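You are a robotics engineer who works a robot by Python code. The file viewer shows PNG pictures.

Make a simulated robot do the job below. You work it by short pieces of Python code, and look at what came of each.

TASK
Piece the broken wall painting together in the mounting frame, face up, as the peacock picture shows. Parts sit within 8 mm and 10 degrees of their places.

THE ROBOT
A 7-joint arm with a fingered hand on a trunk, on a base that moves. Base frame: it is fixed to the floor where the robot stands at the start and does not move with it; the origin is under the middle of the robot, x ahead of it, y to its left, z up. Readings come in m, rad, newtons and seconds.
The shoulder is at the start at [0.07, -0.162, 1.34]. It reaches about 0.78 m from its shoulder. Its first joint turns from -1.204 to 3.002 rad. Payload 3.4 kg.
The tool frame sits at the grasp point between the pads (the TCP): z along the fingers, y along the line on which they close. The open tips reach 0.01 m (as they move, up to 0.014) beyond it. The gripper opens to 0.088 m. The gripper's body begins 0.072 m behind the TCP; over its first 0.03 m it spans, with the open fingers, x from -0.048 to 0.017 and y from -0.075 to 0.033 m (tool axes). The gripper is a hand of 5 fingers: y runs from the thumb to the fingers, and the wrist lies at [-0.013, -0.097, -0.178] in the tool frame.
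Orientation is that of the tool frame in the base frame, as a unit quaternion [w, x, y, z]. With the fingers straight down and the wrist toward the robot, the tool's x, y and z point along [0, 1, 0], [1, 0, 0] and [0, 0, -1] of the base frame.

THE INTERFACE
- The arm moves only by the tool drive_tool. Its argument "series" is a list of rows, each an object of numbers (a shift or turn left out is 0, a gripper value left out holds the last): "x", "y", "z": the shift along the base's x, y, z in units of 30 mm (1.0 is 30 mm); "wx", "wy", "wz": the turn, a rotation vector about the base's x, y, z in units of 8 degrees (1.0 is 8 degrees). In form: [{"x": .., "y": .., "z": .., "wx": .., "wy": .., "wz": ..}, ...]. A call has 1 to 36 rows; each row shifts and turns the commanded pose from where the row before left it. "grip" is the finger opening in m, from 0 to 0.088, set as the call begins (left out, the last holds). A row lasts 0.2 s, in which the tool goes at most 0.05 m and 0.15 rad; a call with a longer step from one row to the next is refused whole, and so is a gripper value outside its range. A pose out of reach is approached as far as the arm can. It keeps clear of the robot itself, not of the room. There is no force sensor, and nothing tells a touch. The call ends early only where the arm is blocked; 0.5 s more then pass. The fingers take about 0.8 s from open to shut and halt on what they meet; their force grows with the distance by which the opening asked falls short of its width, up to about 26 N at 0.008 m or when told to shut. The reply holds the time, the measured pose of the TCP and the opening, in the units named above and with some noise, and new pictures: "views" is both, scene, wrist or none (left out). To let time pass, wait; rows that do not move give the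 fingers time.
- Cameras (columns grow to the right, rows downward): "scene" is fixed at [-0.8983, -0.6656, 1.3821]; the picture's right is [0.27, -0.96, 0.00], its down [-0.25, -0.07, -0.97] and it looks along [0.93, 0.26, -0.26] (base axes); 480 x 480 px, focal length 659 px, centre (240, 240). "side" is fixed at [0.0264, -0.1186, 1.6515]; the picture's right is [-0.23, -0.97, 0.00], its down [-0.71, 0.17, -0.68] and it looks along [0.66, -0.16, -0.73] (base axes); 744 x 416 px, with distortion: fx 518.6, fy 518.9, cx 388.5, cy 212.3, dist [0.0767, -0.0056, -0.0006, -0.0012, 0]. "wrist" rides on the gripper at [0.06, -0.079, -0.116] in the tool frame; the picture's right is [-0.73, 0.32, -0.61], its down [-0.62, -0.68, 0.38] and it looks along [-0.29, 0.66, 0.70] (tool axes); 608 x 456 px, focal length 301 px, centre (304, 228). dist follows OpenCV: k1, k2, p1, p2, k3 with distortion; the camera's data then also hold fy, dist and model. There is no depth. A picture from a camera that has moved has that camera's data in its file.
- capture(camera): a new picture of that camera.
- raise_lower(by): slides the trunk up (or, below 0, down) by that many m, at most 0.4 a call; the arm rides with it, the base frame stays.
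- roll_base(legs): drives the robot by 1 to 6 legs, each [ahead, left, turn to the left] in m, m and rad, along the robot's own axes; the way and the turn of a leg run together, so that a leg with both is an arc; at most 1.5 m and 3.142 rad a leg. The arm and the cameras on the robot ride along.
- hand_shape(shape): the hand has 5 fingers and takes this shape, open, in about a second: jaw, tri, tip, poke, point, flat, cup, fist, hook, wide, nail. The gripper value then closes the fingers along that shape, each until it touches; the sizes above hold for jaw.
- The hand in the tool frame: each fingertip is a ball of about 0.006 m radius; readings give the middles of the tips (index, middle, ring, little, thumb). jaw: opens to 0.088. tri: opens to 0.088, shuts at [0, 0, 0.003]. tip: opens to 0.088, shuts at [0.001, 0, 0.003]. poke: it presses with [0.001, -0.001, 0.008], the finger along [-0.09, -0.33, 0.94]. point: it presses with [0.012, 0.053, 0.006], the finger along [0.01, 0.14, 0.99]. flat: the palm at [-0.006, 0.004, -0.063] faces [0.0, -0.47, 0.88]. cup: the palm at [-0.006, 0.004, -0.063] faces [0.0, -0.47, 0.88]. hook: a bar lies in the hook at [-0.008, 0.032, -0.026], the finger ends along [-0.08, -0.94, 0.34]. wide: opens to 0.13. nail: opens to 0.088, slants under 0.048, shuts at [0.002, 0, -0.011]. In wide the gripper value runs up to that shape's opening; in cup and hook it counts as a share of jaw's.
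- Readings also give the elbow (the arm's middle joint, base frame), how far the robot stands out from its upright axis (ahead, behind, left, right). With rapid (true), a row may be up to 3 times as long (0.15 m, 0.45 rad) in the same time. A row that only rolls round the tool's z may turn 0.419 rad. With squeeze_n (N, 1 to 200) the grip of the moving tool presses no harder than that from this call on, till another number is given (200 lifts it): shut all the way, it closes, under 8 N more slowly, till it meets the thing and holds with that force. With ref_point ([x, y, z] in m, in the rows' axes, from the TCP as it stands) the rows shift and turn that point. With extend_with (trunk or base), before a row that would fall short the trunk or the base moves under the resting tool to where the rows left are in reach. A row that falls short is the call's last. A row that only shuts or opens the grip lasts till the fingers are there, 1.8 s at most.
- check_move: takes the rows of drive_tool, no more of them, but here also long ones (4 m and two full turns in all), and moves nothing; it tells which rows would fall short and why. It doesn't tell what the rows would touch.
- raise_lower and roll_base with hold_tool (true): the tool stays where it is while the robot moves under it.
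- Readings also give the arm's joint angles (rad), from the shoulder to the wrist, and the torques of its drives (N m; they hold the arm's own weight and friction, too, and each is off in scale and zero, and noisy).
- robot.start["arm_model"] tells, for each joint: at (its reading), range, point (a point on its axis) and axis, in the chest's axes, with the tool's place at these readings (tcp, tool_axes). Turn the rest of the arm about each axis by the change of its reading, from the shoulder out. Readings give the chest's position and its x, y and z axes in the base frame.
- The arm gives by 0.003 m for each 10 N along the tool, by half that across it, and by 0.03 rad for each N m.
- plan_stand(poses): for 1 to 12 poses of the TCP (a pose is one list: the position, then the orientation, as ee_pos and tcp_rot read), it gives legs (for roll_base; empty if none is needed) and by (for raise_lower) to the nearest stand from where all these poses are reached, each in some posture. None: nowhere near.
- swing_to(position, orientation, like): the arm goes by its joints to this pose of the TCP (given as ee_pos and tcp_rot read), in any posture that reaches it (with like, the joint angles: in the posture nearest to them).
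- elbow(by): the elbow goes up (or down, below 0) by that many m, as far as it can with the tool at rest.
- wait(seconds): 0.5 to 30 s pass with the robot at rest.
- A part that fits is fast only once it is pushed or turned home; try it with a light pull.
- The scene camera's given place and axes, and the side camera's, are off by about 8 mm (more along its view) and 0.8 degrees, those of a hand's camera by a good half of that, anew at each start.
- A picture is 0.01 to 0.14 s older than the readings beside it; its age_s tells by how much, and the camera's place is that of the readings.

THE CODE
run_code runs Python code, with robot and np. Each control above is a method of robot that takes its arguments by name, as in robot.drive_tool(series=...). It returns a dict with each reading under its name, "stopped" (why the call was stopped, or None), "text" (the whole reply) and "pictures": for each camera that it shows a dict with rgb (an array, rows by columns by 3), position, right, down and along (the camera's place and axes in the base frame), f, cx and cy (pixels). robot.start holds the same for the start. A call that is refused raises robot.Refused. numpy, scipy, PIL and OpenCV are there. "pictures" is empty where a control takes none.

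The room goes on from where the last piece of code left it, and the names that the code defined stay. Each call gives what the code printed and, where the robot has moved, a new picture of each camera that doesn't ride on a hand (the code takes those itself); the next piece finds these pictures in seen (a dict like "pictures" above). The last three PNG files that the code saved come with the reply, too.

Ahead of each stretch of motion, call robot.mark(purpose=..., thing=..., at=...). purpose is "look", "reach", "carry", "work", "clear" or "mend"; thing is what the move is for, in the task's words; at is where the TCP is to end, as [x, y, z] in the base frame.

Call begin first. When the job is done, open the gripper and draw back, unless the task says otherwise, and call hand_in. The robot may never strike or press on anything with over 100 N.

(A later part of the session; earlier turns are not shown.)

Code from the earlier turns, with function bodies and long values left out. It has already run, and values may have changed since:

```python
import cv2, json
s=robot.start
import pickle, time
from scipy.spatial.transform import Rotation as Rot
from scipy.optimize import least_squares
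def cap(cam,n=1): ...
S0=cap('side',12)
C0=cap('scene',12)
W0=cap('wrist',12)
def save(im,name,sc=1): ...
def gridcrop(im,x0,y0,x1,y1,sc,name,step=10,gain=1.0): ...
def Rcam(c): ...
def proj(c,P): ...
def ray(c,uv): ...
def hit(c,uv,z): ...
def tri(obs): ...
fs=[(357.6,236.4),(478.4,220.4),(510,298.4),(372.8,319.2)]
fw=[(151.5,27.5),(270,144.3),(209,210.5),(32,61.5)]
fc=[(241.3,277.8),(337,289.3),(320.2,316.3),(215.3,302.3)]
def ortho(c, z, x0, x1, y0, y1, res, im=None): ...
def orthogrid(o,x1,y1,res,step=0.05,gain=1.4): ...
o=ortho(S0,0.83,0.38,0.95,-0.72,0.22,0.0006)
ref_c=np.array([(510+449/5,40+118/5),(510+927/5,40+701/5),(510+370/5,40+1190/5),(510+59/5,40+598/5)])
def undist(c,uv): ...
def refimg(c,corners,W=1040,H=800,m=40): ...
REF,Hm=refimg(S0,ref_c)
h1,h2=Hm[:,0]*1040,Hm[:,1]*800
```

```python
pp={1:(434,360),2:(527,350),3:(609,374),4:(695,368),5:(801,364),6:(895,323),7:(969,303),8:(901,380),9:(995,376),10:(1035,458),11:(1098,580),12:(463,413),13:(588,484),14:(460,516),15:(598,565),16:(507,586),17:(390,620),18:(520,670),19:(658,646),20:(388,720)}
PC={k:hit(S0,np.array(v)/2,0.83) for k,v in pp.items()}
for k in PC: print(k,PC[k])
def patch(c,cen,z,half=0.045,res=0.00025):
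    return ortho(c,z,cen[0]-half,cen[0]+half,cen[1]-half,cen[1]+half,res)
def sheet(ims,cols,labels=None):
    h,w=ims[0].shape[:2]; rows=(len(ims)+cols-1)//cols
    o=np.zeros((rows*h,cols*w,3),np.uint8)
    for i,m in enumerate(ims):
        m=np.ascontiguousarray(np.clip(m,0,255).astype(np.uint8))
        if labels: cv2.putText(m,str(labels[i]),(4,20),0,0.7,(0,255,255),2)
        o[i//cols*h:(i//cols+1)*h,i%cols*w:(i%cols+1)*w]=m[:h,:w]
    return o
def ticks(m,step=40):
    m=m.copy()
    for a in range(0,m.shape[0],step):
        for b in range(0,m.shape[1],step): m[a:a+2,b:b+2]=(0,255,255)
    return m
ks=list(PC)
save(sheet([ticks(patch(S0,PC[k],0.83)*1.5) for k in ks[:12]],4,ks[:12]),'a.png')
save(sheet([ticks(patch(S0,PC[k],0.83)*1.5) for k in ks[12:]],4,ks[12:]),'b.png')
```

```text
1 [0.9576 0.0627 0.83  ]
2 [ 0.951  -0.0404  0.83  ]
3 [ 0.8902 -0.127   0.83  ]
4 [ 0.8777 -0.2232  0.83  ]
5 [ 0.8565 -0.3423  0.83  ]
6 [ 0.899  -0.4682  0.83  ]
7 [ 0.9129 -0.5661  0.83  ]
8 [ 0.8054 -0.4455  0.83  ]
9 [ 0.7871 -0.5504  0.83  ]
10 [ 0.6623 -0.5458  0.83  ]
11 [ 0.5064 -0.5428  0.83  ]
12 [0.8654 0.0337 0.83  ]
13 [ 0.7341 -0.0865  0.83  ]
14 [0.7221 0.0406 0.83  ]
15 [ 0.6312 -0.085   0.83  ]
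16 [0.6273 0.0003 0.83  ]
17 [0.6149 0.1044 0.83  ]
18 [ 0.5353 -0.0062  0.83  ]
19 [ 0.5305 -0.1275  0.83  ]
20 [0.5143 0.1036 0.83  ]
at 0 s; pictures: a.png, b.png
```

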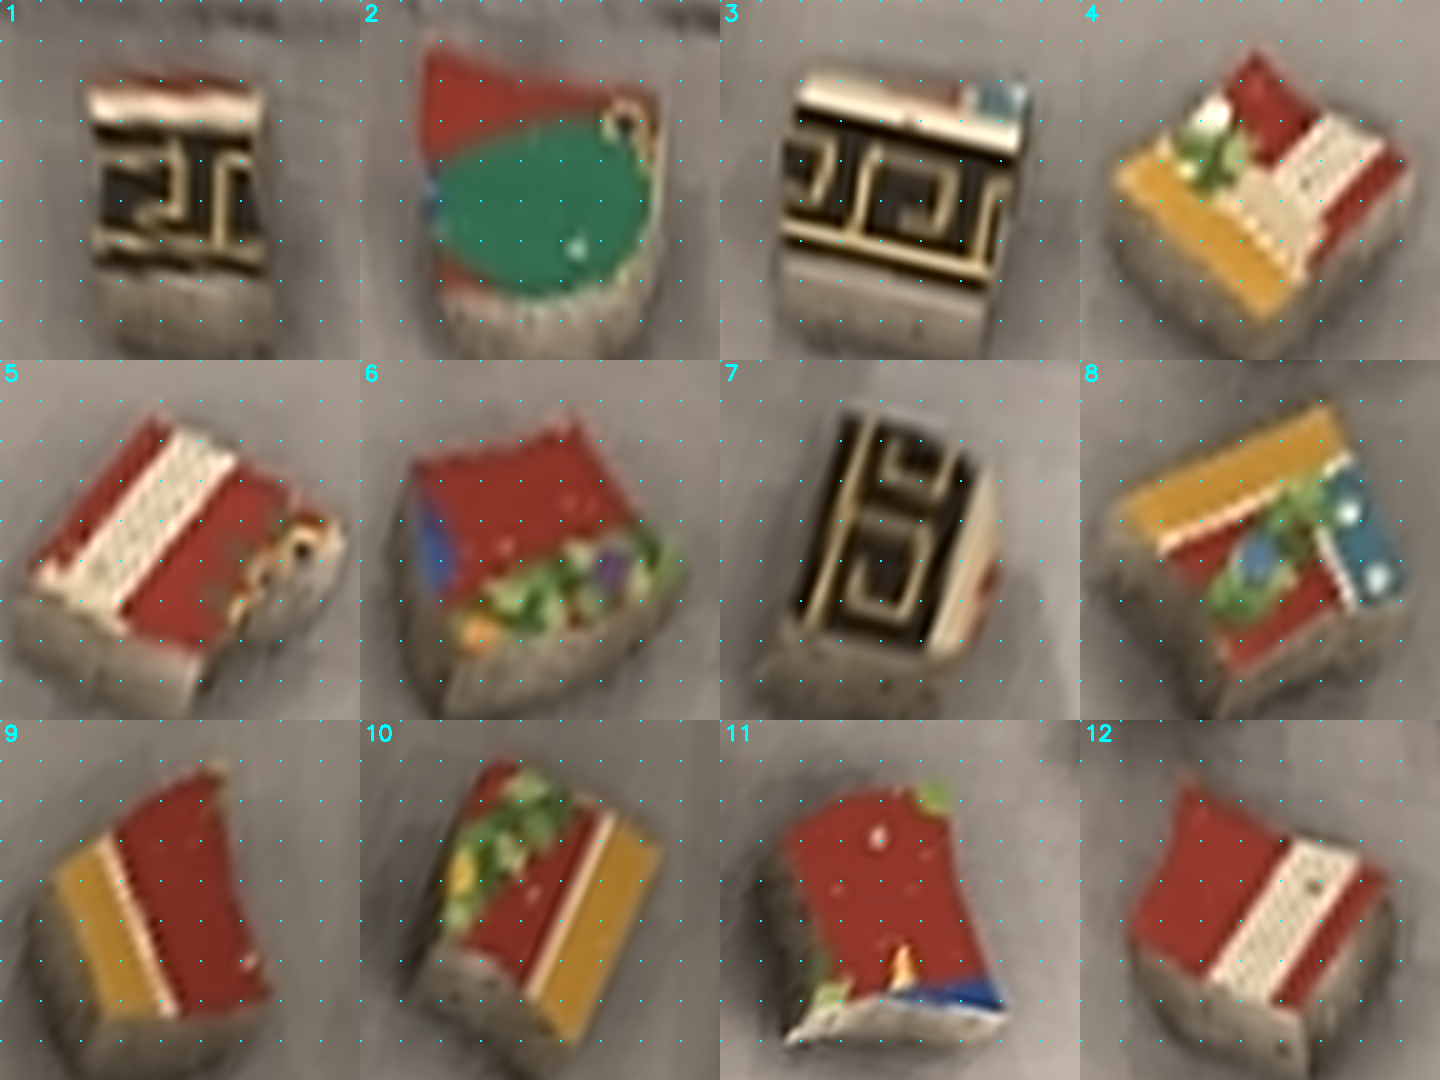

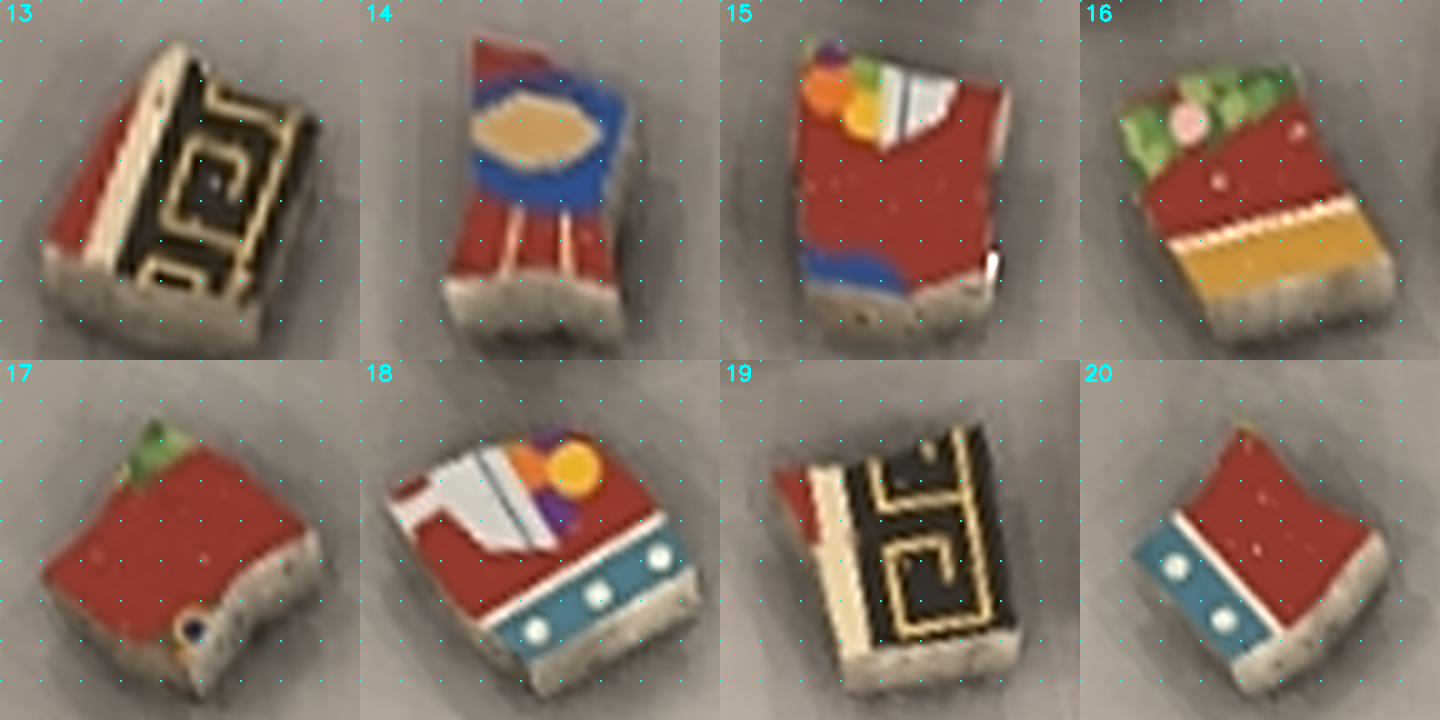

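```python
polys={1:[(88,88),(130,78),(185,75),(262,88),(255,150),(258,210),(268,272),(180,272),(92,268),(95,180)],
2:[(428,45),(490,72),(560,88),(655,92),(652,160),(648,225),(600,285),(535,300),(440,283),(428,200),(420,120)],
3:[(802,70),(920,82),(1028,85),(1010,190),(985,295),(780,252),(782,150)],
4:[(1255,50),(1320,112),(1412,160),(1265,322),(1112,180),(1190,120)],
5:[(158,415),(250,465),(340,525),(262,575),(200,660),(110,620),(25,570)],
6:[(412,462),(500,450),(575,420),(620,500),(685,560),(580,620),(460,655),(420,570)],
7:[(845,410),(920,430),(990,465),(1000,560),(965,655),(870,635),(792,620)],
8:[(1112,505),(1328,405),(1405,590),(1320,615),(1240,668),(1190,590)],
9:[(55,875),(140,808),(222,765),(235,880),(270,998),(190,1018),(105,1015)],
10:[(490,762),(580,795),(662,850),(572,1045),(510,980),(440,945),(450,850)],
11:[(782,832),(850,795),(945,785),(960,890),(1005,1008),(890,998),(788,1040),(815,950)],
12:[(1185,780),(1280,832),(1385,875),(1300,1012),(1210,985),(1128,930),(1165,860)],
13:[(178,42),(245,90),(320,120),(255,310),(150,290),(45,245),(100,150)],
14:[(475,38),(560,65),(630,100),(602,200),(615,288),(530,270),(445,285),(472,190)],
15:[(805,38),(900,65),(1008,88),(990,180),(985,270),(905,292),(805,278),(798,160)],
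16:[(1120,105),(1200,70),(1295,65),(1330,160),(1385,252),(1208,305),(1150,210)],
17:[(152,420),(235,465),(308,528),(240,570),(190,660),(110,635),(42,575),(110,500)],
18:[(388,498),(480,450),(585,428),(650,495),(695,570),(530,668),(450,595)],
19:[(772,468),(880,455),(985,425),(1018,628),(840,652),(818,550)],
20:[(1243,422),(1300,495),(1378,532),(1310,600),(1235,665),(1132,555),(1195,490)]}
polys={k:np.array(v,float)%360 for k,v in polys.items()}
PT={k:patch(S0,PC[k],0.83) for k in PC}
# brute-force registration at 1 mm/px, picture assumed 260x200
refs=cv2.resize(REF,None,fx=.25,fy=.25,interpolation=cv2.INTER_AREA)
refs=cv2.copyMakeBorder(refs,40,40,40,40,cv2.BORDER_REPLICATE)*1.25
cand={}
for k in PC:
    m=np.zeros((360,360),np.uint8); cv2.fillPoly(m,[polys[k].astype(np.int32)],255); m=cv2.erode(m,np.ones((9,9),np.uint8))
    best=[]
    for a in np.arange(0,360,3):
        M=cv2.getRotationMatrix2D((179.5,179.5),a,1)
        t=cv2.resize(cv2.warpAffine(PT[k],M,(360,360)),(90,90),interpolation=cv2.INTER_AREA)
        mm=(cv2.resize(cv2.warpAffine(m,M,(360,360)),(90,90),interpolation=cv2.INTER_AREA)>200).astype(np.float32)
        r=cv2.matchTemplate(refs.astype(np.float32),t,cv2.TM_SQDIFF,mask=np.dstack([mm]*3))/mm.sum()
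        if k in(1,7,13,3,19):
            for u0 in range(0,r.shape[1],15):
                rr=r[:,u0:u0+15]; j,i=np.unravel_index(rr.argmin(),rr.shape); best.append((rr.min(),a,i+u0+45-50,j+45-50))
        else:
            j,i=np.unravel_index(r.argmin(),r.shape); best.append((r.min(),a,i+45-50,j+45-50))
    best.sort(); out=[]
    for b in best:
        if all(abs(b[2]-o[2])+abs(b[3]-o[3])>12 for o in out): out.append(b)
    cand[k]=out
    print(k,[tuple(int(x) for x in o) for o in out[:(8 if k in(1,7,13) else 2)]])
```

```text
1 [(917, 3, 88, 177), (926, 3, 56, 177), (927, 3, 119, 177), (975, 3, 150, 177), (1035, 3, 181, 177), (1221, 3, 25, 176), (1405, 3, 213, 178), (1974, 3, 243, 178)]
2 [(149, 177, 81, 122), (440, 324, 86, 107)]
3 [(1288, 12, 232, 177), (1362, 12, 44, 176)]
4 [(363, 222, 25, 26), (3896, 192, 31, 17)]
5 [(287, 39, 25, 123), (2968, 24, 26, 108)]
6 [(201, 150, 129, 70), (933, 132, 104, 65)]
7 [(519, 105, 132, 178), (522, 105, 101, 178), (565, 105, 164, 178), (626, 105, 39, 177), (652, 105, 70, 178), (724, 105, 226, 179), (735, 105, 195, 178), (1549, 105, 145, 178)]
8 [(595, 336, 230, 26), (3322, 186, 135, 53)]
9 [(585, 249, 123, 29), (972, 243, 109, 29)]
10 [(566, 114, 78, 24), (1843, 297, 89, 65)]
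11 [(281, 258, 185, 82), (768, 186, 191, 75)]
12 [(178, 213, 24, 78), (366, 210, 23, 62)]
13 [(760, 288, 171, 172), (810, 291, 77, 171), (831, 288, 140, 172), (876, 291, 202, 172), (895, 291, 108, 172), (949, 288, 46, 171), (1316, 288, 234, 172), (2453, 291, 26, 171)]
14 [(282, 9, 130, 127), (1420, 189, 123, 105)]
15 [(218, 273, 177, 127), (1439, 243, 179, 115)]
16 [(277, 165, 177, 28), (2159, 144, 118, 30)]
17 [(45, 315, 80, 72), (190, 123, 90, 75)]
18 [(519, 60, 233, 125), (5267, 321, 69, 21)]
19 [(583, 261, 27, 174), (816, 261, 183, 175)]
20 [(176, 138, 233, 74), (2065, 228, 126, 74)]
at 0 s; pictures: none, as the robot has not moved
```

```python
from scipy.ndimage import map_coordinates, gaussian_filter
init={k:cand[k][0] for k in cand}
init[1]=(0,3,181,177); init[7]=(0,105,132,178); init[13]=(0,291,77,171)
def R2(a): return np.array([[np.cos(a),-np.sin(a)],[np.sin(a),np.cos(a)]])
def samp(im,xy):
    return np.stack([map_coordinates(im[...,c],[xy[...,1]-.5,xy[...,0]-.5],order=1,mode='nearest') for c in range(3)],-1)
REFb=gaussian_filter(REF,(2,2,0))
fit={}
for k in PC:
    m=np.zeros((360,360),np.uint8); cv2.fillPoly(m,[polys[k].astype(np.int32)],255); m=cv2.erode(m,np.ones((13,13),np.uint8))
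    yy,xx=np.nonzero(m[::2,::2]); xy=np.stack([xx*2+.5,yy*2+.5],-1); val=samp(PT[k],xy)
    def f(p):
        q=(xy-180)/4@R2(p[0]).T*p[4]+p[1:3]
        return np.r_[(samp(REFb,q*4+40)*p[3]-val).ravel(),(p[4]-1)*3000]
    r=least_squares(f,[-np.radians(init[k][1]),init[k][2],init[k][3],1.25,1],loss='soft_l1',f_scale=15,x_scale=[.02,1,1,.1,.02],diff_step=None)
    fit[k]=r.x; print(k,round(np.degrees(r.x[0]),1),r.x[1:])
canvas=np.full((880,1120,3),60,np.float32)
for k in PC:
    p=fit[k]; A=R2(p[0]); M=np.c_[A,p[1:3]*4+40-A@[180,180]]
    m=np.zeros((360,360),np.uint8); cv2.fillPoly(m,[polys[k].astype(np.int32)],255)
    w=cv2.warpAffine(PT[k],M,(1120,880)); mm=cv2.warpAffine(m,M,(1120,880))>128
    canvas[mm]=w[mm]*1.4
    cv2.putText(canvas,str(k),tuple((p[1:3]*4+40).astype(int)),0,.7,(0,255,255),2)
cv2.rectangle(canvas,(40,40),(1080,840),(255,255,255),1)
save(canvas,'a.png')
```

```text
1 -2.4 [181.323  177.4575   1.3446   1.007 ]
2 -178.4 [ 80.377  121.7367   1.2859   0.9858]
3 -12.9 [231.5421 177.0331   1.418    0.9939]
4 -223.0 [24.6021 26.3064  1.3028  0.9942]
5 -39.1 [ 25.3375 122.9192   1.279    0.9859]
6 -152.3 [129.5529  69.6866   1.1968   0.9931]
7 -105.3 [132.2422 177.9666   1.252    1.0054]
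8 -335.2 [229.9195  25.5149   1.1409   1.007 ]
9 -249.0 [123.2607  25.9548   1.0489   0.7615]
10 -113.6 [78.1319 24.1149  1.075   1.0048]
11 -258.1 [184.9999  82.4978   1.2753   1.0141]
12 -213.6 [23.4804 78.9118  1.2489  0.9825]
13 -289.4 [ 77.2162 171.4727   1.375    0.9895]
14 -10.0 [130.0217 127.433    1.3267   1.0048]
15 -273.3 [176.7504 127.5126   1.3547   1.0144]
16 -165.7 [176.6504  27.6062   1.2375   1.0067]
17 -314.2 [80.4493 71.701   1.2246  1.0121]
18 -59.0 [233.3055 125.1833   1.3641   1.0102]
19 -260.4 [ 27.2656 174.2974   1.4032   0.997 ]
20 -137.8 [232.5609  74.0703   1.2995   1.0105]
at 0 s; pictures: a.png
```

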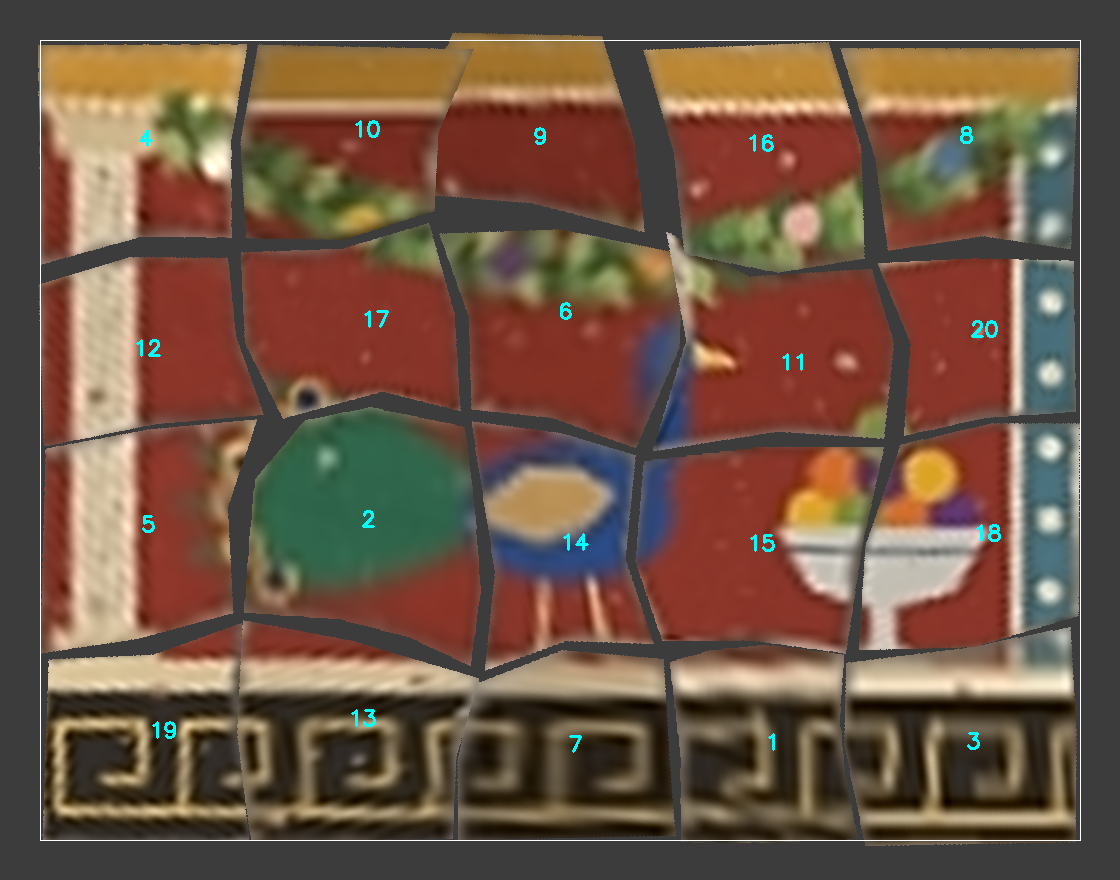

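```python
ZT=0.812
print('table front', hit(S0,np.array([(150,403),(400,357),(715,308)]),ZT))
print('table back', hit(S0,np.array([(180,172),(520,133)]),ZT))
print('easel top corners', tri([(S0,(715,170)),(C0,(467,186))]), tri([(S0,(608.5,49)),(W0,(501,131))]), 'bottom', tri([(S0,(584,283)),(W0,(289,274))]))
print('leg R foot', hit(W0,np.array([186,378.]),0.0))
# left front leg from the scene camera, against the plane of the table front (+3cm)
for uv in [(81,330),(93,330),(86,470),(104,470),(460,400),(53,340)]:
    d=ray(C0,np.array(uv,float)); 
    print(uv,[ (C0['position']+d*(x-C0['position'][0])/d[0]) for x in (0.46,0.50)])
print('leg L under table (side)',[hit(S0,np.array([(186,402),(212,398)]),z) for z in (0.75,0.7)])
AM=robot.start['arm_model']; q0=np.array(AM['at']); AP=np.array(AM['point']); AX=np.array(AM['axis']); AX/=np.linalg.norm(AX,axis=1,keepdims=True)
RNG=np.array(AM['range']); T0=np.array(AM['tcp']); RT0=np.array(AM['tool_axes']).T
def rodr(a,t):
    K=np.array([[0,-a[2],a[1]],[a[2],0,-a[0]],[-a[1],a[0],0]]); return np.eye(3)+np.sin(t)*K+(1-np.cos(t))*K@K
def fk(q,jac=False):
    R=np.eye(3);t=np.zeros(3);ps=[];ax=[]
    for i in range(7):
        ps.append(R@AP[i]+t); ax.append(R@AX[i])
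        Ri=rodr(AX[i],q[i]-q0[i]); t=R@(AP[i]-Ri@AP[i])+t; R=R@Ri
    p=R@T0+t; Rt=R@RT0
    if jac:
        ps=np.array(ps);ax=np.array(ax)
        return p,Rt,np.vstack([np.cross(ax,p-ps).T,ax.T]),ps
    return p,Rt
print(fk(q0)); print(fk(np.zeros(7),True)[3])
save(C0['rgb'][280:,:260]*1.7,'a.png',4)
print([m for m in dir(robot) if not m.startswith('_')])
```

```text
table front [[ 0.4653  0.1739  0.812 ]
 [ 0.4461 -0.2382  0.812 ]
 [ 0.4144 -0.8284  0.812 ]]
table back [[ 1.0249  0.1493  0.812 ]
 [ 0.9794 -0.689   0.812 ]]
easel top corners [ 0.4883 -0.7413  1.1303] [ 0.8704 -0.7807  1.0931] bottom [ 0.5485 -0.6576  0.7557]
leg R foot [ 0.4497 -0.796   0.    ]
(81, 330) [array([0.46  , 0.1197, 0.7507]), array([0.5   , 0.1428, 0.7321])]
(93, 330) [array([0.46  , 0.0867, 0.7544]), array([0.5   , 0.1088, 0.7359])]
(86, 470) [array([0.46  , 0.1322, 0.3542]), array([0.5   , 0.1557, 0.324 ])]
(104, 470) [array([0.46  , 0.0796, 0.3637]), array([0.5   , 0.1015, 0.3337])]
(460, 400) [array([ 0.46  , -0.7776,  0.6896]), array([ 0.5   , -0.7809,  0.6692])]
(53, 340) [array([0.46  , 0.2003, 0.7147]), array([0.5   , 0.2258, 0.6951])]
leg L under table (side) [array([[0.4841, 0.1361, 0.75  ],
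       [0.4803, 0.0929, 0.75  ]]), array([[0.5095, 0.1503, 0.7   ],
       [0.5055, 0.1046, 0.7   ]])]
(array([ 0.3269, -0.5157, -0.2567]), array([[ 0.0005,  1.    , -0.0005],
       [ 1.    , -0.0005, -0.0043],
       [-0.0043, -0.0005, -1.    ]]))
[[ 0.0705 -0.0915  0.0002]
 [ 0.0705 -0.158   0.0004]
 [ 0.0705 -0.1583 -0.0923]
 [ 0.099  -0.1589 -0.3086]
 [ 0.0704 -0.159  -0.3921]
 [ 0.0703 -0.1594 -0.5695]
 [ 0.0703 -0.1596 -0.6246]]
['Refused', 'start']
at 0 s; pictures: a.png
```

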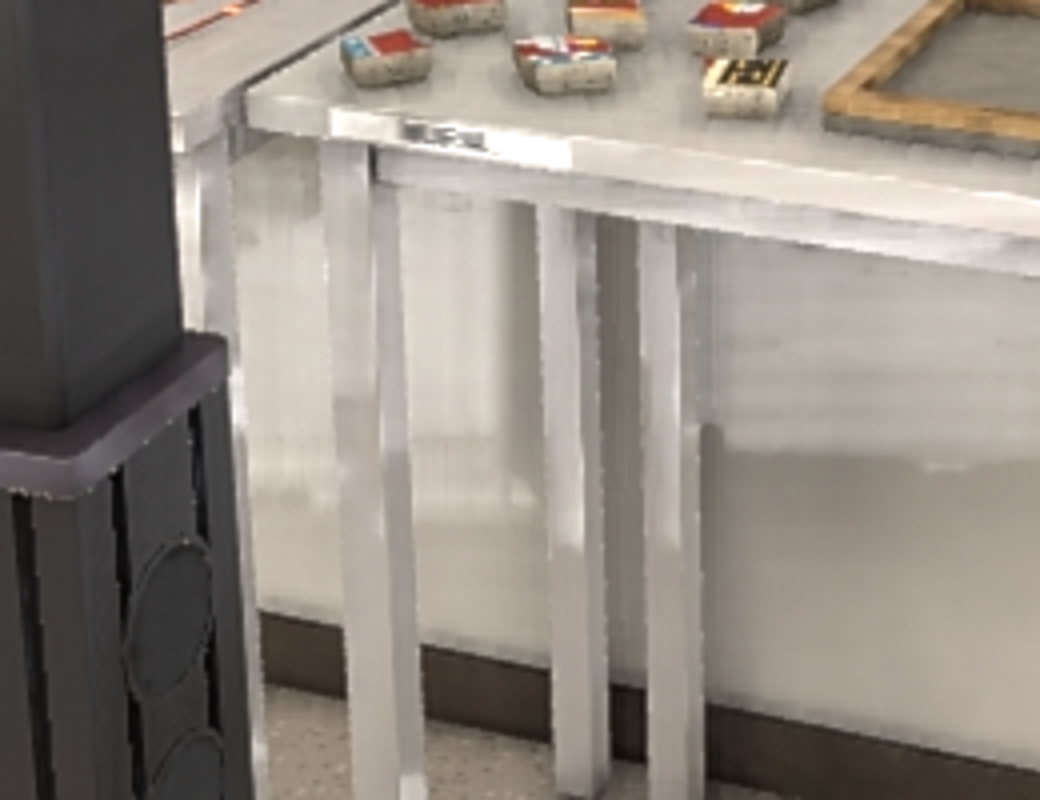

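```python
p0,R0z,J0,ps0=fk(np.zeros(7),True)
print(J0[3:].T); print(p0-ps0[5],R0z)
SH=np.array([0.0705,-0.158,0.0004]); WT=R0z.T@(ps0[5]-p0); print(WT)
def Rz(a):
    return np.array([[np.cos(a),-np.sin(a),0],[np.sin(a),np.cos(a),0],[0,0,1]])
RD=np.array([[0,1,0],[1,0,0],[0,0,-1.]])
def Rtool(phi): return Rz(np.radians(phi))@RD
```

```text
[[ 0.     -1.      0.0027]
 [-1.     -0.      0.0004]
 [-0.0004 -0.0026 -1.    ]
 [ 0.     -1.      0.0026]
 [-0.0005 -0.0027 -1.    ]
 [ 0.0001 -1.      0.0026]
 [-0.0006 -0.0026 -1.    ]]
[-0.0298  0.0121 -0.2004] [[-0.      0.7983 -0.6023]
 [ 1.     -0.0016 -0.0021]
 [-0.0026 -0.6023 -0.7983]]
[-0.0126 -0.0969 -0.1779]
at 0 s; pictures: none, as the robot has not moved
```

```python
E0=np.array([0.0285,0,-0.309]); F0=np.array([-0.0285,0,-0.261])
def Ry(a): return np.array([[np.cos(a),0,np.sin(a)],[0,1,0],[-np.sin(a),0,np.cos(a)]])
q4s=np.linspace(0.22,2.51,300); d4=np.array([np.linalg.norm(E0+Ry(-a)@F0) for a in q4s])
PSI=np.radians(np.arange(-180,180,6))
def ik_all(p,R,stand):
    # stand: bx,by,heading(deg),chest z ; returns q (n,7), elbow (n,3, base frame), margin
    Rb=Rz(np.radians(stand[2])); o=np.array([stand[0],stand[1],stand[3]])
    pl=Rb.T@(p-o); Rl=Rb.T@R
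    w=pl+Rl@WT-SH; d=np.linalg.norm(w)
    if d>d4[0]-0.002 or d<d4[-1]: return None
    q4=np.interp(-d,-d4,q4s); wl=E0+Ry(-q4)@F0
    a=wl/np.linalg.norm(wl); b=E0-a*(E0@a); b/=np.linalg.norm(b); Ml=np.c_[a,b,np.cross(a,b)]
    A=w/d; dn=np.array([0,0,-1.]); B0=dn-A*(A@dn); B0/=np.linalg.norm(B0); B1=np.cross(B0,A)
    B=np.cos(PSI)[:,None]*B0+np.sin(PSI)[:,None]*B1
    Ru=np.stack([np.tile(A,(len(PSI),1)),B,np.cross(A,B)],-1)@Ml.T
    e=Rot.from_matrix(Ru).as_euler('YXZ'); q123=-e
    alt=np.c_[q123[:,0]+np.pi,np.pi-q123[:,1],q123[:,2]+np.pi]
    Rw=np.transpose(Ru@Ry(-q4),(0,2,1))@Rl@R0z.T
    q567=-Rot.from_matrix(Rw).as_euler('ZYZ'); alt2=np.c_[q567[:,0]+np.pi,-q567[:,1],q567[:,2]+np.pi]
    Q=np.concatenate([np.c_[s_,np.full(len(PSI),q4),w_] for s_ in(q123,alt) for w_ in(q567,alt2)])
    Q=(Q+np.pi)%(2*np.pi)-np.pi
    el=np.tile(Ru@E0+SH,(4,1))
    mg=np.minimum(Q-RNG[:,0],RNG[:,1]-Q); mg[:,3]=RNG[3,1]-q4
    m=mg.min(1)
    # elbow must keep off the chest
    bad=(el[:,1]>-0.2)&(el[:,0]<0.22)
    m[bad]=-1
    return Q,el@Rb.T+o,m,np.tile(PSI,4),d
import warnings; warnings.filterwarnings('ignore')
r=ik_all(np.array(s['ee_pos']),Rtool(0),(0,-0.0047,0,1.3395)); i=np.argmin(np.abs(r[0]-q0).sum(1)); print(r[0][i],q0,np.degrees(r[3][i]))
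FY=-2.9; FC=np.array([0.611,-0.342])
fit[9]=np.array([np.radians(-249),128.5,28.5,1,1])
def pic2w(u,v): return FC+R2(np.radians(FY))@np.array([(100-v),(130-u)])/1000
DY={k:(-np.degrees(fit[k][0])+FY+180)%360-180 for k in fit}
TG={k:pic2w(*fit[k][1:3]) for k in fit}
def reach(xy,phi,st,zs=(0.828,0.88)):
    m=9
    for z in zs:
        r=ik_all(np.array([xy[0],xy[1],z]),Rtool(phi),st)
        if r is None: return -1
        m=min(m,r[2].max())
    return m
def table(st,verbose=True):
    out={}
    for k in PC:
        out[k]=[min(reach(TG[k],FY+o,st,(0.835,)),reach(PC[k],FY+o-DY[k],st,(0.828,))) for o in (0,180,90,-90)]
    return out
t=time.time()
for st in [(0.3,-0.15,0,1.2),(0.35,-0.2,0,1.15),(0.35,-0.2,0,1.25),(0.3,-0.2,30,1.15),(0.3,-0.2,30,1.25),(0.3,-0.2,50,1.2),(0.33,-0.2,50,1.25)]:
    o=table(st)
    print(st,'none',[k for k in o if max(o[k])<0.05],'no v',[k for k in o if max(o[k][:2])<0.05],'no u',[k for k in o if max(o[k][2:])<0.05])
print(time.time()-t)
```

```text
[ 1.3483  1.9097 -1.7235  1.7421  1.7843 -0.5717 -0.3103] [ 1.2497  1.9092 -1.6591  1.753   1.8036 -0.5363 -0.3044] 108.0
(0.3, -0.15, 0, 1.2) none [1, 2, 20] no v [1, 2, 3, 5, 7, 12, 13, 14, 15, 17, 19, 20] no u [1, 2, 8, 9, 16, 18, 20]
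(0.35, -0.2, 0, 1.15) none [1, 5, 7, 13, 14, 16, 17, 19, 20] no v [1, 3, 5, 7, 11, 12, 13, 14, 15, 16, 17, 19, 20] no u [1, 2, 5, 7, 13, 14, 16, 17, 18, 19, 20]
(0.35, -0.2, 0, 1.25) none [1, 2, 16, 20] no v [1, 2, 7, 12, 13, 14, 16, 20] no u [1, 2, 16, 17, 18, 20]
(0.3, -0.2, 30, 1.15) none [1, 7, 13] no v [1, 3, 5, 7, 11, 13, 17] no u [1, 2, 4, 7, 12, 13, 14, 19, 20]
(0.3, -0.2, 30, 1.25) none [1] no v [1, 7] no u [1, 2]
(0.3, -0.2, 50, 1.2) none [1] no v [1, 3, 7] no u [1, 2, 5, 12, 13, 18, 19]
(0.33, -0.2, 50, 1.25) none [] no v [1, 3, 7] no u [2]
1.4874727725982666
at 0 s; pictures: none, as the robot has not moved
```

```python
need={k:(0,1,2,3) for k in PC}
for k in (10,16,13,1): need[k]=(0,1)
for k in (12,6,20,5,14,18): need[k]=(2,3)
res=[]
t=time.time()
for bx in (0.28,0.31,0.34):
  for by in (-0.26,-0.21,-0.16):
    for h in (15,30,40,50,60):
      tb={z:table((bx,by,h,z)) for z in (1.17,1.22,1.27,1.32)}
      m={k:[max(tb[z][k][i] for i in need[k]) for z in tb] for k in PC}
      M=np.array([m[k] for k in PC])
      bad=[k for k in PC if max(m[k])<0.1]
      zi=int(np.argmax((M>0.1).sum(0)))
      res.append((len(bad),int((M[:,zi]<=0.1).sum()),bx,by,h,list(tb)[zi],bad,[k for k in PC if m[k][zi]<=0.1]))
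res.sort(key=lambda r:r[:2])
for r in res[:25]: print(r)
print(time.time()-t)
```

```text
(0, 1, 0.28, -0.16, 60, 1.32, [], [7])
(0, 1, 0.31, -0.16, 50, 1.32, [], [7])
(0, 1, 0.34, -0.16, 60, 1.32, [], [7])
(1, 1, 0.28, -0.26, 50, 1.27, [1], [1])
(1, 1, 0.28, -0.26, 60, 1.32, [1], [1])
(1, 1, 0.28, -0.21, 50, 1.32, [1], [1])
(1, 1, 0.31, -0.26, 50, 1.32, [1], [1])
(1, 1, 0.31, -0.26, 60, 1.32, [1], [1])
(1, 1, 0.31, -0.21, 40, 1.32, [1], [1])
(1, 1, 0.31, -0.21, 50, 1.32, [1], [1])
(1, 1, 0.31, -0.21, 60, 1.32, [1], [1])
(1, 1, 0.31, -0.16, 30, 1.32, [1], [1])
(1, 1, 0.31, -0.16, 40, 1.32, [1], [1])
(1, 1, 0.34, -0.26, 50, 1.32, [1], [1])
(1, 1, 0.34, -0.26, 60, 1.32, [1], [1])
(1, 1, 0.34, -0.21, 40, 1.32, [1], [1])
(1, 1, 0.34, -0.21, 50, 1.32, [1], [1])
(1, 1, 0.34, -0.21, 60, 1.32, [1], [1])
(1, 1, 0.34, -0.16, 40, 1.32, [12], [12])
(1, 1, 0.34, -0.16, 50, 1.32, [1], [1])
(1, 2, 0.28, -0.26, 40, 1.27, [1], [1, 18])
(1, 2, 0.28, -0.21, 40, 1.32, [1], [1, 2])
(1, 2, 0.28, -0.21, 60, 1.22, [1], [1, 12])
(1, 2, 0.28, -0.16, 40, 1.27, [1], [1, 12])
(1, 2, 0.28, -0.16, 50, 1.22, [1], [1, 12])
37.05166721343994
at 0 s; pictures: none, as the robot has not moved
```

```python
def best(xy,phi,st,z):
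    r=ik_all(np.array([xy[0],xy[1],z]),Rtool(phi),st)
    if r is None: return None
    i=r[2].argmax(); ok=r[2]>0.08
    return r[2][i],np.degrees(r[3][ok]),r[4],r[0][i],r[1][i]
def wrap(a): return (a+180)%360-180
def detail(st):
    print(st)
    for k in PC:
        L=[]
        for i,o in enumerate((0,180,90,-90)):
            a=best(PC[k],FY+o-DY[k],st,0.828); b=best(TG[k],FY+o,st,0.835)
            if a and b and min(a[0],b[0])>0.05:
                L.append('%s%4d->%4d m%.2f/%.2f d%.2f psi[%d..%d][%d..%d]'%('*' if i in need[k] else ' ',wrap(FY+o-DY[k]),o,a[0],b[0],a[2],a[1].min() if len(a[1]) else 0,a[1].max() if len(a[1]) else 0,b[1].min() if len(b[1]) else 0,b[1].max() if len(b[1]) else 0))
        print(k,' | '.join(L))
detail((0.31,-0.16,50,1.30)); detail((0.31,-0.17,45,1.25))
```

```text
(0.31, -0.16, 50, 1.3)
1 *  -2->   0 m0.62/0.10 d0.55 psi[-132..144][-138..-138]
2 *   1-> 180 m0.65/0.55 d0.50 psi[-126..144][-96..156]
3 * -12->   0 m0.40/0.11 d0.44 psi[-126..138][-138..-138] | *  77->  90 m1.05/0.41 d0.50 psi[-119..150][-144..-114] | *-102-> -90 m0.33/0.22 d0.55 psi[-132..144][-162..-132]
4 * 136->   0 m0.07/0.32 d0.57 psi[0..0][59..144] | * -43-> 180 m0.35/0.54 d0.44 psi[-119..144][-114..144] | *-133->  90 m0.18/0.54 d0.55 psi[-126..150][59..168] | *  46-> -90 m1.00/0.17 d0.46 psi[-114..156][-114..138]
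5   -39->   0 m0.48/0.15 d0.43 psi[-108..156][119..156] | *  50->  90 m0.88/0.42 d0.49 psi[29..174][-180..174] | *-129-> -90 m0.33/0.10 d0.52 psi[-119..156][132..132]
6    27-> 180 m0.76/0.21 d0.55 psi[-180..174][-102..162] | * -62->  90 m0.67/0.50 d0.50 psi[-102..168][-162..90]
7 * -15->  90 m0.95/0.52 d0.57 psi[-180..174][-150..-126]
8 *  24->   0 m0.58/0.29 d0.48 psi[-168..102][-150..90] | *-155-> 180 m0.31/0.54 d0.54 psi[-102..174][-90..174] | * -65-> -90 m0.54/0.43 d0.43 psi[-96..162][-84..174]
9 * -69-> 180 m0.50/0.60 d0.47 psi[-174..108][-108..156] | *  21-> -90 m0.49/0.26 d0.54 psi[-174..114][-96..156]
10 *-113->   0 m0.52/0.23 d0.44 psi[-168..-12][-180..174] | *  66-> 180 m0.19/0.53 d0.55 psi[-162..108][-114..150] |   -23->  90 m0.39/0.74 d0.44 psi[-150..90][-180..102] |   156-> -90 m0.27/0.18 d0.55 psi[-180..174][-108..144]
11 * 101->   0 m0.26/0.16 d0.52 psi[-150..-119][-150..-144] | * -78-> 180 m0.30/0.16 d0.38 psi[-144..-102][-90..174] | *-168->  90 m0.66/0.48 d0.44 psi[-150..-132][-150..90] | *  11-> -90 m0.20/0.26 d0.48 psi[-138..-132][-180..174]
12   -33-> 180 m0.23/0.63 d0.51 psi[-132..138][-108..144] | *  56-> -90 m1.00/0.13 d0.48 psi[-126..138][138..138]
13 *  70->   0 m0.61/0.05 d0.38 psi[24..144][0..0] | *-109-> 180 m0.19/0.42 d0.46 psi[-132..132][-84..168] |   160->  90 m0.56/0.45 d0.47 psi[-126..138][-156..-138]
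14   -10->   0 m0.09/0.06 d0.42 psi[126..126][0..0] |   169-> 180 m0.44/0.59 d0.51 psi[-132..138][-84..168] | *  79->  90 m0.76/0.60 d0.41 psi[-126..132][-156..90] | *-100-> -90 m0.10/0.15 d0.52 psi[132..132][-72..174]
15 *  86->   0 m0.42/0.10 d0.34 psi[36..144][-144..-144] | * -93-> 180 m0.15/0.12 d0.40 psi[119..126][-78..-78] | * 176->  90 m0.57/0.49 d0.41 psi[-126..138][-150..90]
16 *-165->   0 m0.46/0.23 d0.45 psi[84..132][-156..90] |   -75->  90 m0.14/0.33 d0.43 psi[126..126][-162..96] |   104-> -90 m0.56/0.33 d0.37 psi[24..132][-90..162]
17 *  45->   0 m0.21/0.13 d0.38 psi[12..119][-180..174] | *-134-> 180 m0.20/0.68 d0.53 psi[114..132][-102..150] | * 135->  90 m0.86/0.23 d0.44 psi[36..132][72..96] | * -44-> -90 m0.07/0.14 d0.48 psi[0..0][-102..150]
18   -58->   0 m0.09/0.12 d0.40 psi[119..119][-138..-138] |   121-> 180 m0.44/0.09 d0.34 psi[18..126][-72..-72] | *  31->  90 m0.14/0.41 d0.33 psi[-12..-6][-150..-126] | *-148-> -90 m0.45/0.33 d0.42 psi[84..126][-174..-42]
19 *  99->   0 m0.29/0.10 d0.31 psi[59..168][-144..-138] | * -80-> 180 m0.09/0.39 d0.34 psi[108..108][-96..156] | *-170->  90 m0.46/0.36 d0.35 psi[78..132][-174..-150] | *   9-> -90 m0.23/0.08 d0.30 psi[-54..-42][0..0]
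20  -137->   0 m0.35/0.19 d0.50 psi[90..126][-144..-138] | * -47->  90 m0.07/0.40 d0.48 psi[0..0][-150..90] | * 132-> -90 m0.71/0.40 d0.40 psi[18..126][-180..-42]
(0.31, -0.17, 45, 1.25)
1 
2 *   1-> 180 m0.53/0.30 d0.49 psi[-132..138][-114..138]
3 *  77->  90 m0.89/0.30 d0.48 psi[-132..138][-132..-132] | *-102-> -90 m0.32/0.13 d0.53 psi[-132..-90][-36..-29]
4 * 136->   0 m0.20/0.13 d0.55 psi[114..150][48..96] | * -43-> 180 m0.28/0.38 d0.41 psi[-126..132][-126..132] | *-133->  90 m0.20/0.45 d0.53 psi[-132..-108][59..174] | *  46-> -90 m0.87/0.06 d0.43 psi[-126..132][0..0]
5   140-> 180 m0.08/0.36 d0.55 psi[156..156][-114..132] | *  50->  90 m0.93/0.22 d0.46 psi[42..174][66..174]
6    27-> 180 m0.52/0.58 d0.52 psi[-108..119][-119..168] | * -62->  90 m0.63/0.53 d0.47 psi[-126..138][-180..174]
7 * -15->  90 m0.88/0.17 d0.53 psi[-180..174][-144..-144]
8 *  24->   0 m0.78/0.28 d0.44 psi[-180..174][-162..84] | *-155-> 180 m0.27/0.57 d0.51 psi[-126..150][-180..174] | * 114->  90 m0.18/0.51 d0.54 psi[126..174][-180..126] | * -65-> -90 m0.53/0.39 d0.40 psi[-119..174][-102..174]
9 * -69-> 180 m0.48/0.47 d0.43 psi[-180..174][-126..162] | *-159->  90 m0.23/0.64 d0.54 psi[-108..168][-180..174] | *  21-> -90 m0.46/0.21 d0.50 psi[-156..119][-114..-84]
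10 *-113->   0 m0.68/0.16 d0.39 psi[-180..174][59..162] | *  66-> 180 m0.15/0.38 d0.50 psi[-144..126][-126..132] |   -23->  90 m0.25/0.54 d0.39 psi[-144..84][-180..174] |   156-> -90 m0.39/0.15 d0.51 psi[-168..-168][-114..-108]
11 * -78-> 180 m0.19/0.62 d0.33 psi[-138..-119][-180..174] | *-168->  90 m0.67/0.65 d0.39 psi[-156..-54][-174..84] | *  11-> -90 m0.10/0.21 d0.43 psi[-132..-132][-90..-59]
12   -33-> 180 m0.18/0.47 d0.50 psi[-36..132][-119..132]
13 *-109-> 180 m0.13/0.24 d0.44 psi[126..132][-102..144]
14   169-> 180 m0.40/0.40 d0.50 psi[84..138][-108..168] | *  79->  90 m0.65/0.42 d0.39 psi[18..126][-168..84]
15 * -93-> 180 m0.13/0.47 d0.38 psi[119..126][-180..174] | * 176->  90 m0.52/0.55 d0.39 psi[84..132][-162..-144]
16 *-165->   0 m0.42/0.26 d0.44 psi[90..132][-168..84] |   -75->  90 m0.10/0.71 d0.42 psi[126..132][-180..174] |   104-> -90 m0.44/0.31 d0.34 psi[36..126][-108..150]
17 *  45->   0 m0.17/0.09 d0.37 psi[102..126][84..90] | *-134-> 180 m0.15/0.42 d0.52 psi[119..132][-119..132] | * 135->  90 m0.79/0.42 d0.43 psi[42..132][-180..174] | * -44-> -90 m0.08/0.07 d0.47 psi[0..0][0..0]
18   121-> 180 m0.31/0.59 d0.31 psi[36..119][-180..174] | *-148-> -90 m0.42/0.19 d0.40 psi[90..126][-66..-42]
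19 * -80-> 180 m0.12/0.22 d0.32 psi[114..114][-108..138] | *-170->  90 m0.33/0.14 d0.32 psi[84..126][-174..-168]
20 * 132-> -90 m0.63/0.28 d0.38 psi[29..126][-180..174]
at 0 s; pictures: none, as the robot has not moved
```

```python
print(robot.check_move(series=[{'x':5,'y':6,'z':-2},{'wz':11},{'wz':-22}])['text'])
PSI=np.radians(np.arange(24,133,9))
from functools import lru_cache
def nat(xy,phi,st,z):
    r=ik_all(np.array([xy[0],xy[1],z]),Rtool(phi),st)
    if r is None or r[4]>0.562: return -1
    m=r[2].copy(); m[r[0][:,2]>0.2]=-1
    return m.max()
stands=[(bx,by,h) for bx in (0.1,0.15,0.2,0.25,0.3,0.34) for by in (-0.3,-0.24,-0.18,-0.12,-0.06,0,0.06,0.12,0.18) for h in (-15,0,15,30,45) if np.hypot(0.48-bx,max(0.095-by,by-0.25,0))>0.30]
ZS=(1.17,1.25,1.33,1.41)
OFF=(0,180,90,-90); ks=list(PC)
t=time.time()
FP=np.zeros((len(stands),4,21,4));FQ=FP.copy()
for si,st in enumerate(stands):
    for zi,z in enumerate(ZS):
        for k in ks:
            for oi in need[k]:
                FP[si,zi,k,oi]=nat(PC[k],FY+OFF[oi]-DY[k],st+(z,),0.83)
                FQ[si,zi,k,oi]=nat(TG[k],FY+OFF[oi],st+(z,),0.84)
print(len(stands),time.time()-t)
both=np.minimum(FP,FQ).max(3)>0.15
both_tr=(np.minimum(FP.max(1),FQ.max(1)).max(2)>0.15)
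o=np.argsort(-both_tr.sum(1))
for si in o[:15]:
    zi=both[si].sum(1).argmax()
    print(stands[si],'miss(any trunk)',[k for k in ks if not both_tr[si,k]],ZS[zi],[k for k in ks if not both[si,zi,k]])
for k in ks: print(k,both[:,:,k].sum(),both_tr[:,k].sum(),[(stands[a],ZS[b]) for a,b in zip(*np.nonzero(both[:,:,k]))][:6] if both[:,:,k].sum()<40 else '')
```

```text
every row is in reach
fingertips at the last pose, as now bent (base frame): [[0.483, -0.389, 1.019], [0.469, -0.39, 1.018], [0.455, -0.391, 1.021], [0.442, -0.389, 1.037], [0.475, -0.29, 1.02]]
165 52.97820448875427
(0.25, -0.24, 45) miss(any trunk) [1] 1.41 [1, 2, 3, 4, 5, 6, 7, 12]
(0.3, -0.18, 30) miss(any trunk) [20] 1.41 [1, 2, 3, 5, 6, 7, 12, 20]
(0.25, -0.18, 45) miss(any trunk) [1] 1.41 [1, 2, 3, 4, 5, 6, 7, 9, 12]
(0.25, -0.18, 30) miss(any trunk) [1] 1.33 [1, 2, 3, 6, 7, 12, 18, 20]
(0.2, -0.18, 45) miss(any trunk) [1, 7] 1.41 [1, 2, 3, 4, 5, 6, 7, 8, 9, 12, 14, 16]
(0.25, -0.3, 45) miss(any trunk) [1, 2] 1.33 [1, 2, 3, 10, 11, 12, 13, 18, 20]
(0.25, -0.18, 15) miss(any trunk) [1, 2] 1.33 [1, 2, 3, 4, 6, 7, 12, 18, 20]
(0.25, -0.24, 30) miss(any trunk) [1, 2] 1.33 [1, 2, 3, 7, 12, 18, 20]
(0.25, -0.12, 15) miss(any trunk) [1, 7] 1.33 [1, 2, 3, 5, 6, 7, 9, 12, 16, 20]
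(0.3, -0.18, 15) miss(any trunk) [1, 12] 1.33 [1, 2, 3, 7, 12, 16, 18, 20]
(0.34, -0.24, 15) miss(any trunk) [1, 13] 1.33 [1, 2, 12, 13, 16, 17, 18, 20]
(0.25, -0.12, 45) miss(any trunk) [1, 7] 1.41 [1, 2, 3, 5, 6, 7, 9, 12]
(0.25, -0.12, 30) miss(any trunk) [1, 7] 1.33 [1, 2, 3, 5, 6, 7, 12, 18, 20]
(0.2, -0.24, 45) miss(any trunk) [1, 2] 1.33 [1, 2, 3, 5, 6, 7, 11, 12, 18, 20]
(0.34, -0.3, 30) miss(any trunk) [1, 13] 1.41 [1, 2, 3, 4, 12, 13, 14, 17, 20]
1 0 1 []
2 36 25 [((0.2, -0.18, 45), 1.17), ((0.2, -0.12, 45), 1.17), ((0.2, -0.06, 30), 1.17), ((0.25, -0.24, 45), 1.17), ((0.25, -0.24, 45), 1.25), ((0.25, -0.18, 30), 1.17)]
3 30 61 [((0.15, -0.12, 30), 1.17), ((0.15, -0.06, 30), 1.17), ((0.15, 0, 15), 1.17), ((0.15, 0, 30), 1.17), ((0.15, 0, 30), 1.25), ((0.15, 0.06, 15), 1.17)]
4 83 52 
5 138 71 
6 102 57 
7 41 45 
8 261 104 
9 103 65 
10 195 96 
11 317 132 
12 7 36 [((0.15, 0.12, 30), 1.17), ((0.15, 0.12, 45), 1.17), ((0.25, -0.18, 45), 1.33), ((0.3, -0.18, 45), 1.33), ((0.34, -0.24, 15), 1.17), ((0.34, -0.24, 45), 1.33)]
13 109 109 
14 145 89 
15 434 157 
16 64 41 
17 323 121 
18 214 116 
19 463 157 
20 110 89
at 0 s; pictures: scene, side
```

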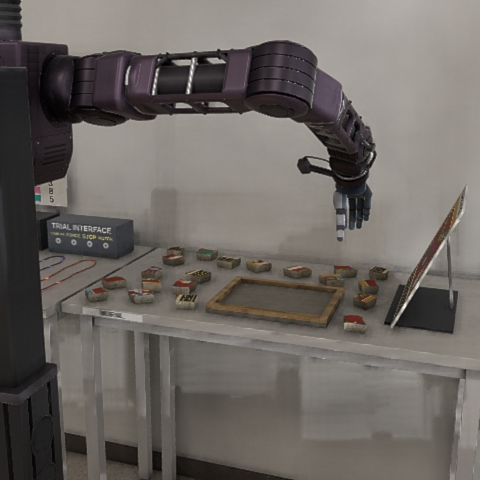

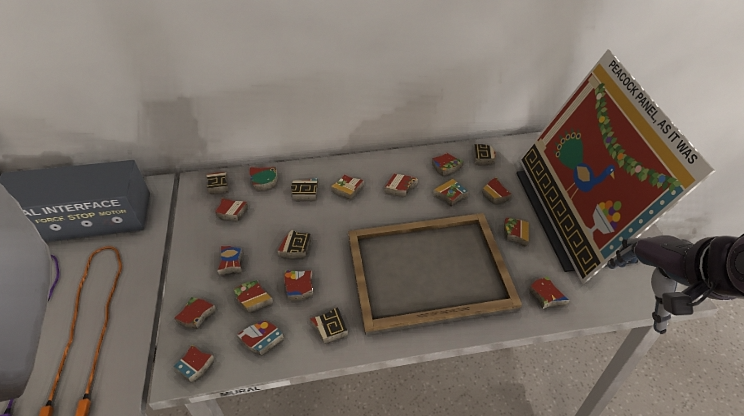

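```python
ZS2=(1.15,1.2,1.25,1.3,1.35,1.4,1.45)
def det2(st):
    print(st,ZS2)
    for k in ks:
        for i,o in enumerate(OFF):
            a=[nat(PC[k],FY+o-DY[k],st+(z,),0.83) for z in ZS2]; b=[nat(TG[k],FY+o,st+(z,),0.84) for z in ZS2]
            if min(max(a),max(b))>0.1:
                f=lambda a:''.join('.' if x<0.1 else str(min(9,int(x*10))) for x in a)
                print('%2d %s%5d->%4d  %s  %s'%(k,'*' if i in need[k] else ' ',wrap(FY+o-DY[k]),o,f(a),f(b)))
det2((0.25,-0.17,30)); det2((0.28,-0.17,45))
```

```text
(0.25, -0.17, 30) (1.15, 1.2, 1.25, 1.3, 1.35, 1.4, 1.45)
 2 *    1-> 180  56.....  2133454
 3 *  -12->   0  33456..  .....13
 3 *   77->  90  677....  221..36
 4 *  -43-> 180  12234..  112232.
 4 *   46-> -90  89999..  ...1122
 5    -39->   0  123456.  ...2456
 5 *   50->  90  88998..  .235799
 6     27-> 180  788....  2113332
 6 *  -62->  90  2346...  45.6998
 7 *  -15->  90  99.....  12..257
 8 *   24->   0  88699..  23..468
 8 *  -65-> -90  212345.  ...1123
 9 *  -69-> 180  344567.  ..2222.
 9 *   21-> -90  7238...  ...1123
10 * -113->   0  ..1123.  .123468
10 *   66-> 180  52134..  .11222.
10    -23->  90  32..257  4578998
11 *  101->   0  221.22.  .1.1357
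11 *  -78-> 180  ....124  1212332
11 * -168->  90  ....223  55.1576
11 *   11-> -90  .....13  .....12
12    -33-> 180  12.....  1133343
12 *   56-> -90  788....  ....112
13 *   70->   0  5679998  ...2345
13    160->  90  2222...  .1.3689
13    -19-> -90  ...1234  .....12
14    -10->   0  111223.  ..12456
14 *   79->  90  788986.  23.2579
15 *   86->   0  2356899  ....245
15 *  -93-> 180  .11.11.  2213333
15 *  176->  90  233333.  33..368
15 *   -3-> -90  .....23  .....12
16 * -165->   0  1222...  12.4678
16 *   14-> 180  1..1134  ..1111.
16    104-> -90  5678987  ....123
17 *   45->   0  3334553  ..13567
17 *  135->  90  66664..  3457999
18    121-> 180  3457887  1112233
18 *   31->  90  ....235  431.255
18 * -148-> -90  222222.  .....12
19 *   99->   0  .124689  ...2455
19 *  -80-> 180  1.1..11  2334555
19 * -170->  90  3333444  ..23589
19 *    9-> -90  .....23  ....111
20     42-> 180  2111233  .11222.
20 *  132-> -90  667654.  ....112
(0.28, -0.17, 45) (1.15, 1.2, 1.25, 1.3, 1.35, 1.4, 1.45)
 2 *    1-> 180  4567...  2314555
 2 *   91-> -90  4......  .....12
 3 *   77->  90  78998..  ......3
 4 *  -43-> 180  .12345.  3124443
 4 *   46-> -90  769999.  ...1123
 5    -39->   0  3344567  ...2345
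 5 *   50->  90  74179..  ....356
 6     27-> 180  5238...  22.3333
 6 *  -62->  90  44556..  221.136
 7 *  -15->  90  434....  .....13
 8 *   24->   0  421.37.  .1...13
 8 *  -65-> -90  22.3456  ....123
 9 *  -69-> 180  431147.  12.2332
 9 *   21-> -90  3211...  .....12
10 * -113->   0  .1..235  ...2456
10 *   66-> 180  1111...  2223333
10    -23->  90  .....14  34..368
11 *  -78-> 180  ......2  12.1333
11 * -168->  90  .....23  121..25
12    -33-> 180  1122...  3235555
12 *   56-> -90  78899..  ...1123
13 * -109-> 180  ..1111.  .114556
13    160->  90  23444..  .....23
13    -19-> -90  ....123  .....12
14    -10->   0  ...1224  .....13
14    169-> 180  2332...  23.2444
14 *   79->  90  5679998  11...24
15 *   86->   0  .135699  .....12
15 *  -93-> 180  ...1122  22..333
15 *  176->  90  3445555  .....14
15 *   -3-> -90  .....13  ......1
16 * -165->   0  233333.  .1...24
16 *   14-> 180  ....124  11.222.
16    -75->  90  .1..11.  331.145
16    104-> -90  2356899  .....12
17 *   45->   0  2122356  ...1345
17 *  135->  90  677887.  22..246
18    -58->   0  11...11  ......2
18    121-> 180  .235799  11..123
18 *   31->  90  .....24  .....14
18 * -148-> -90  3333333  ......1
19 *   99->   0  ..13579  ...1234
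19 *  -80-> 180  ...1111  .124677
19 * -170->  90  1235566  ....135
19 *    9-> -90  ......1  ....122
20   -137->   0  22221..  .....13
20     42-> 180  ....123  .1..222
20 *  132-> -90  4568876  .....11
at 0 s; pictures: none, as the robot has not moved
```

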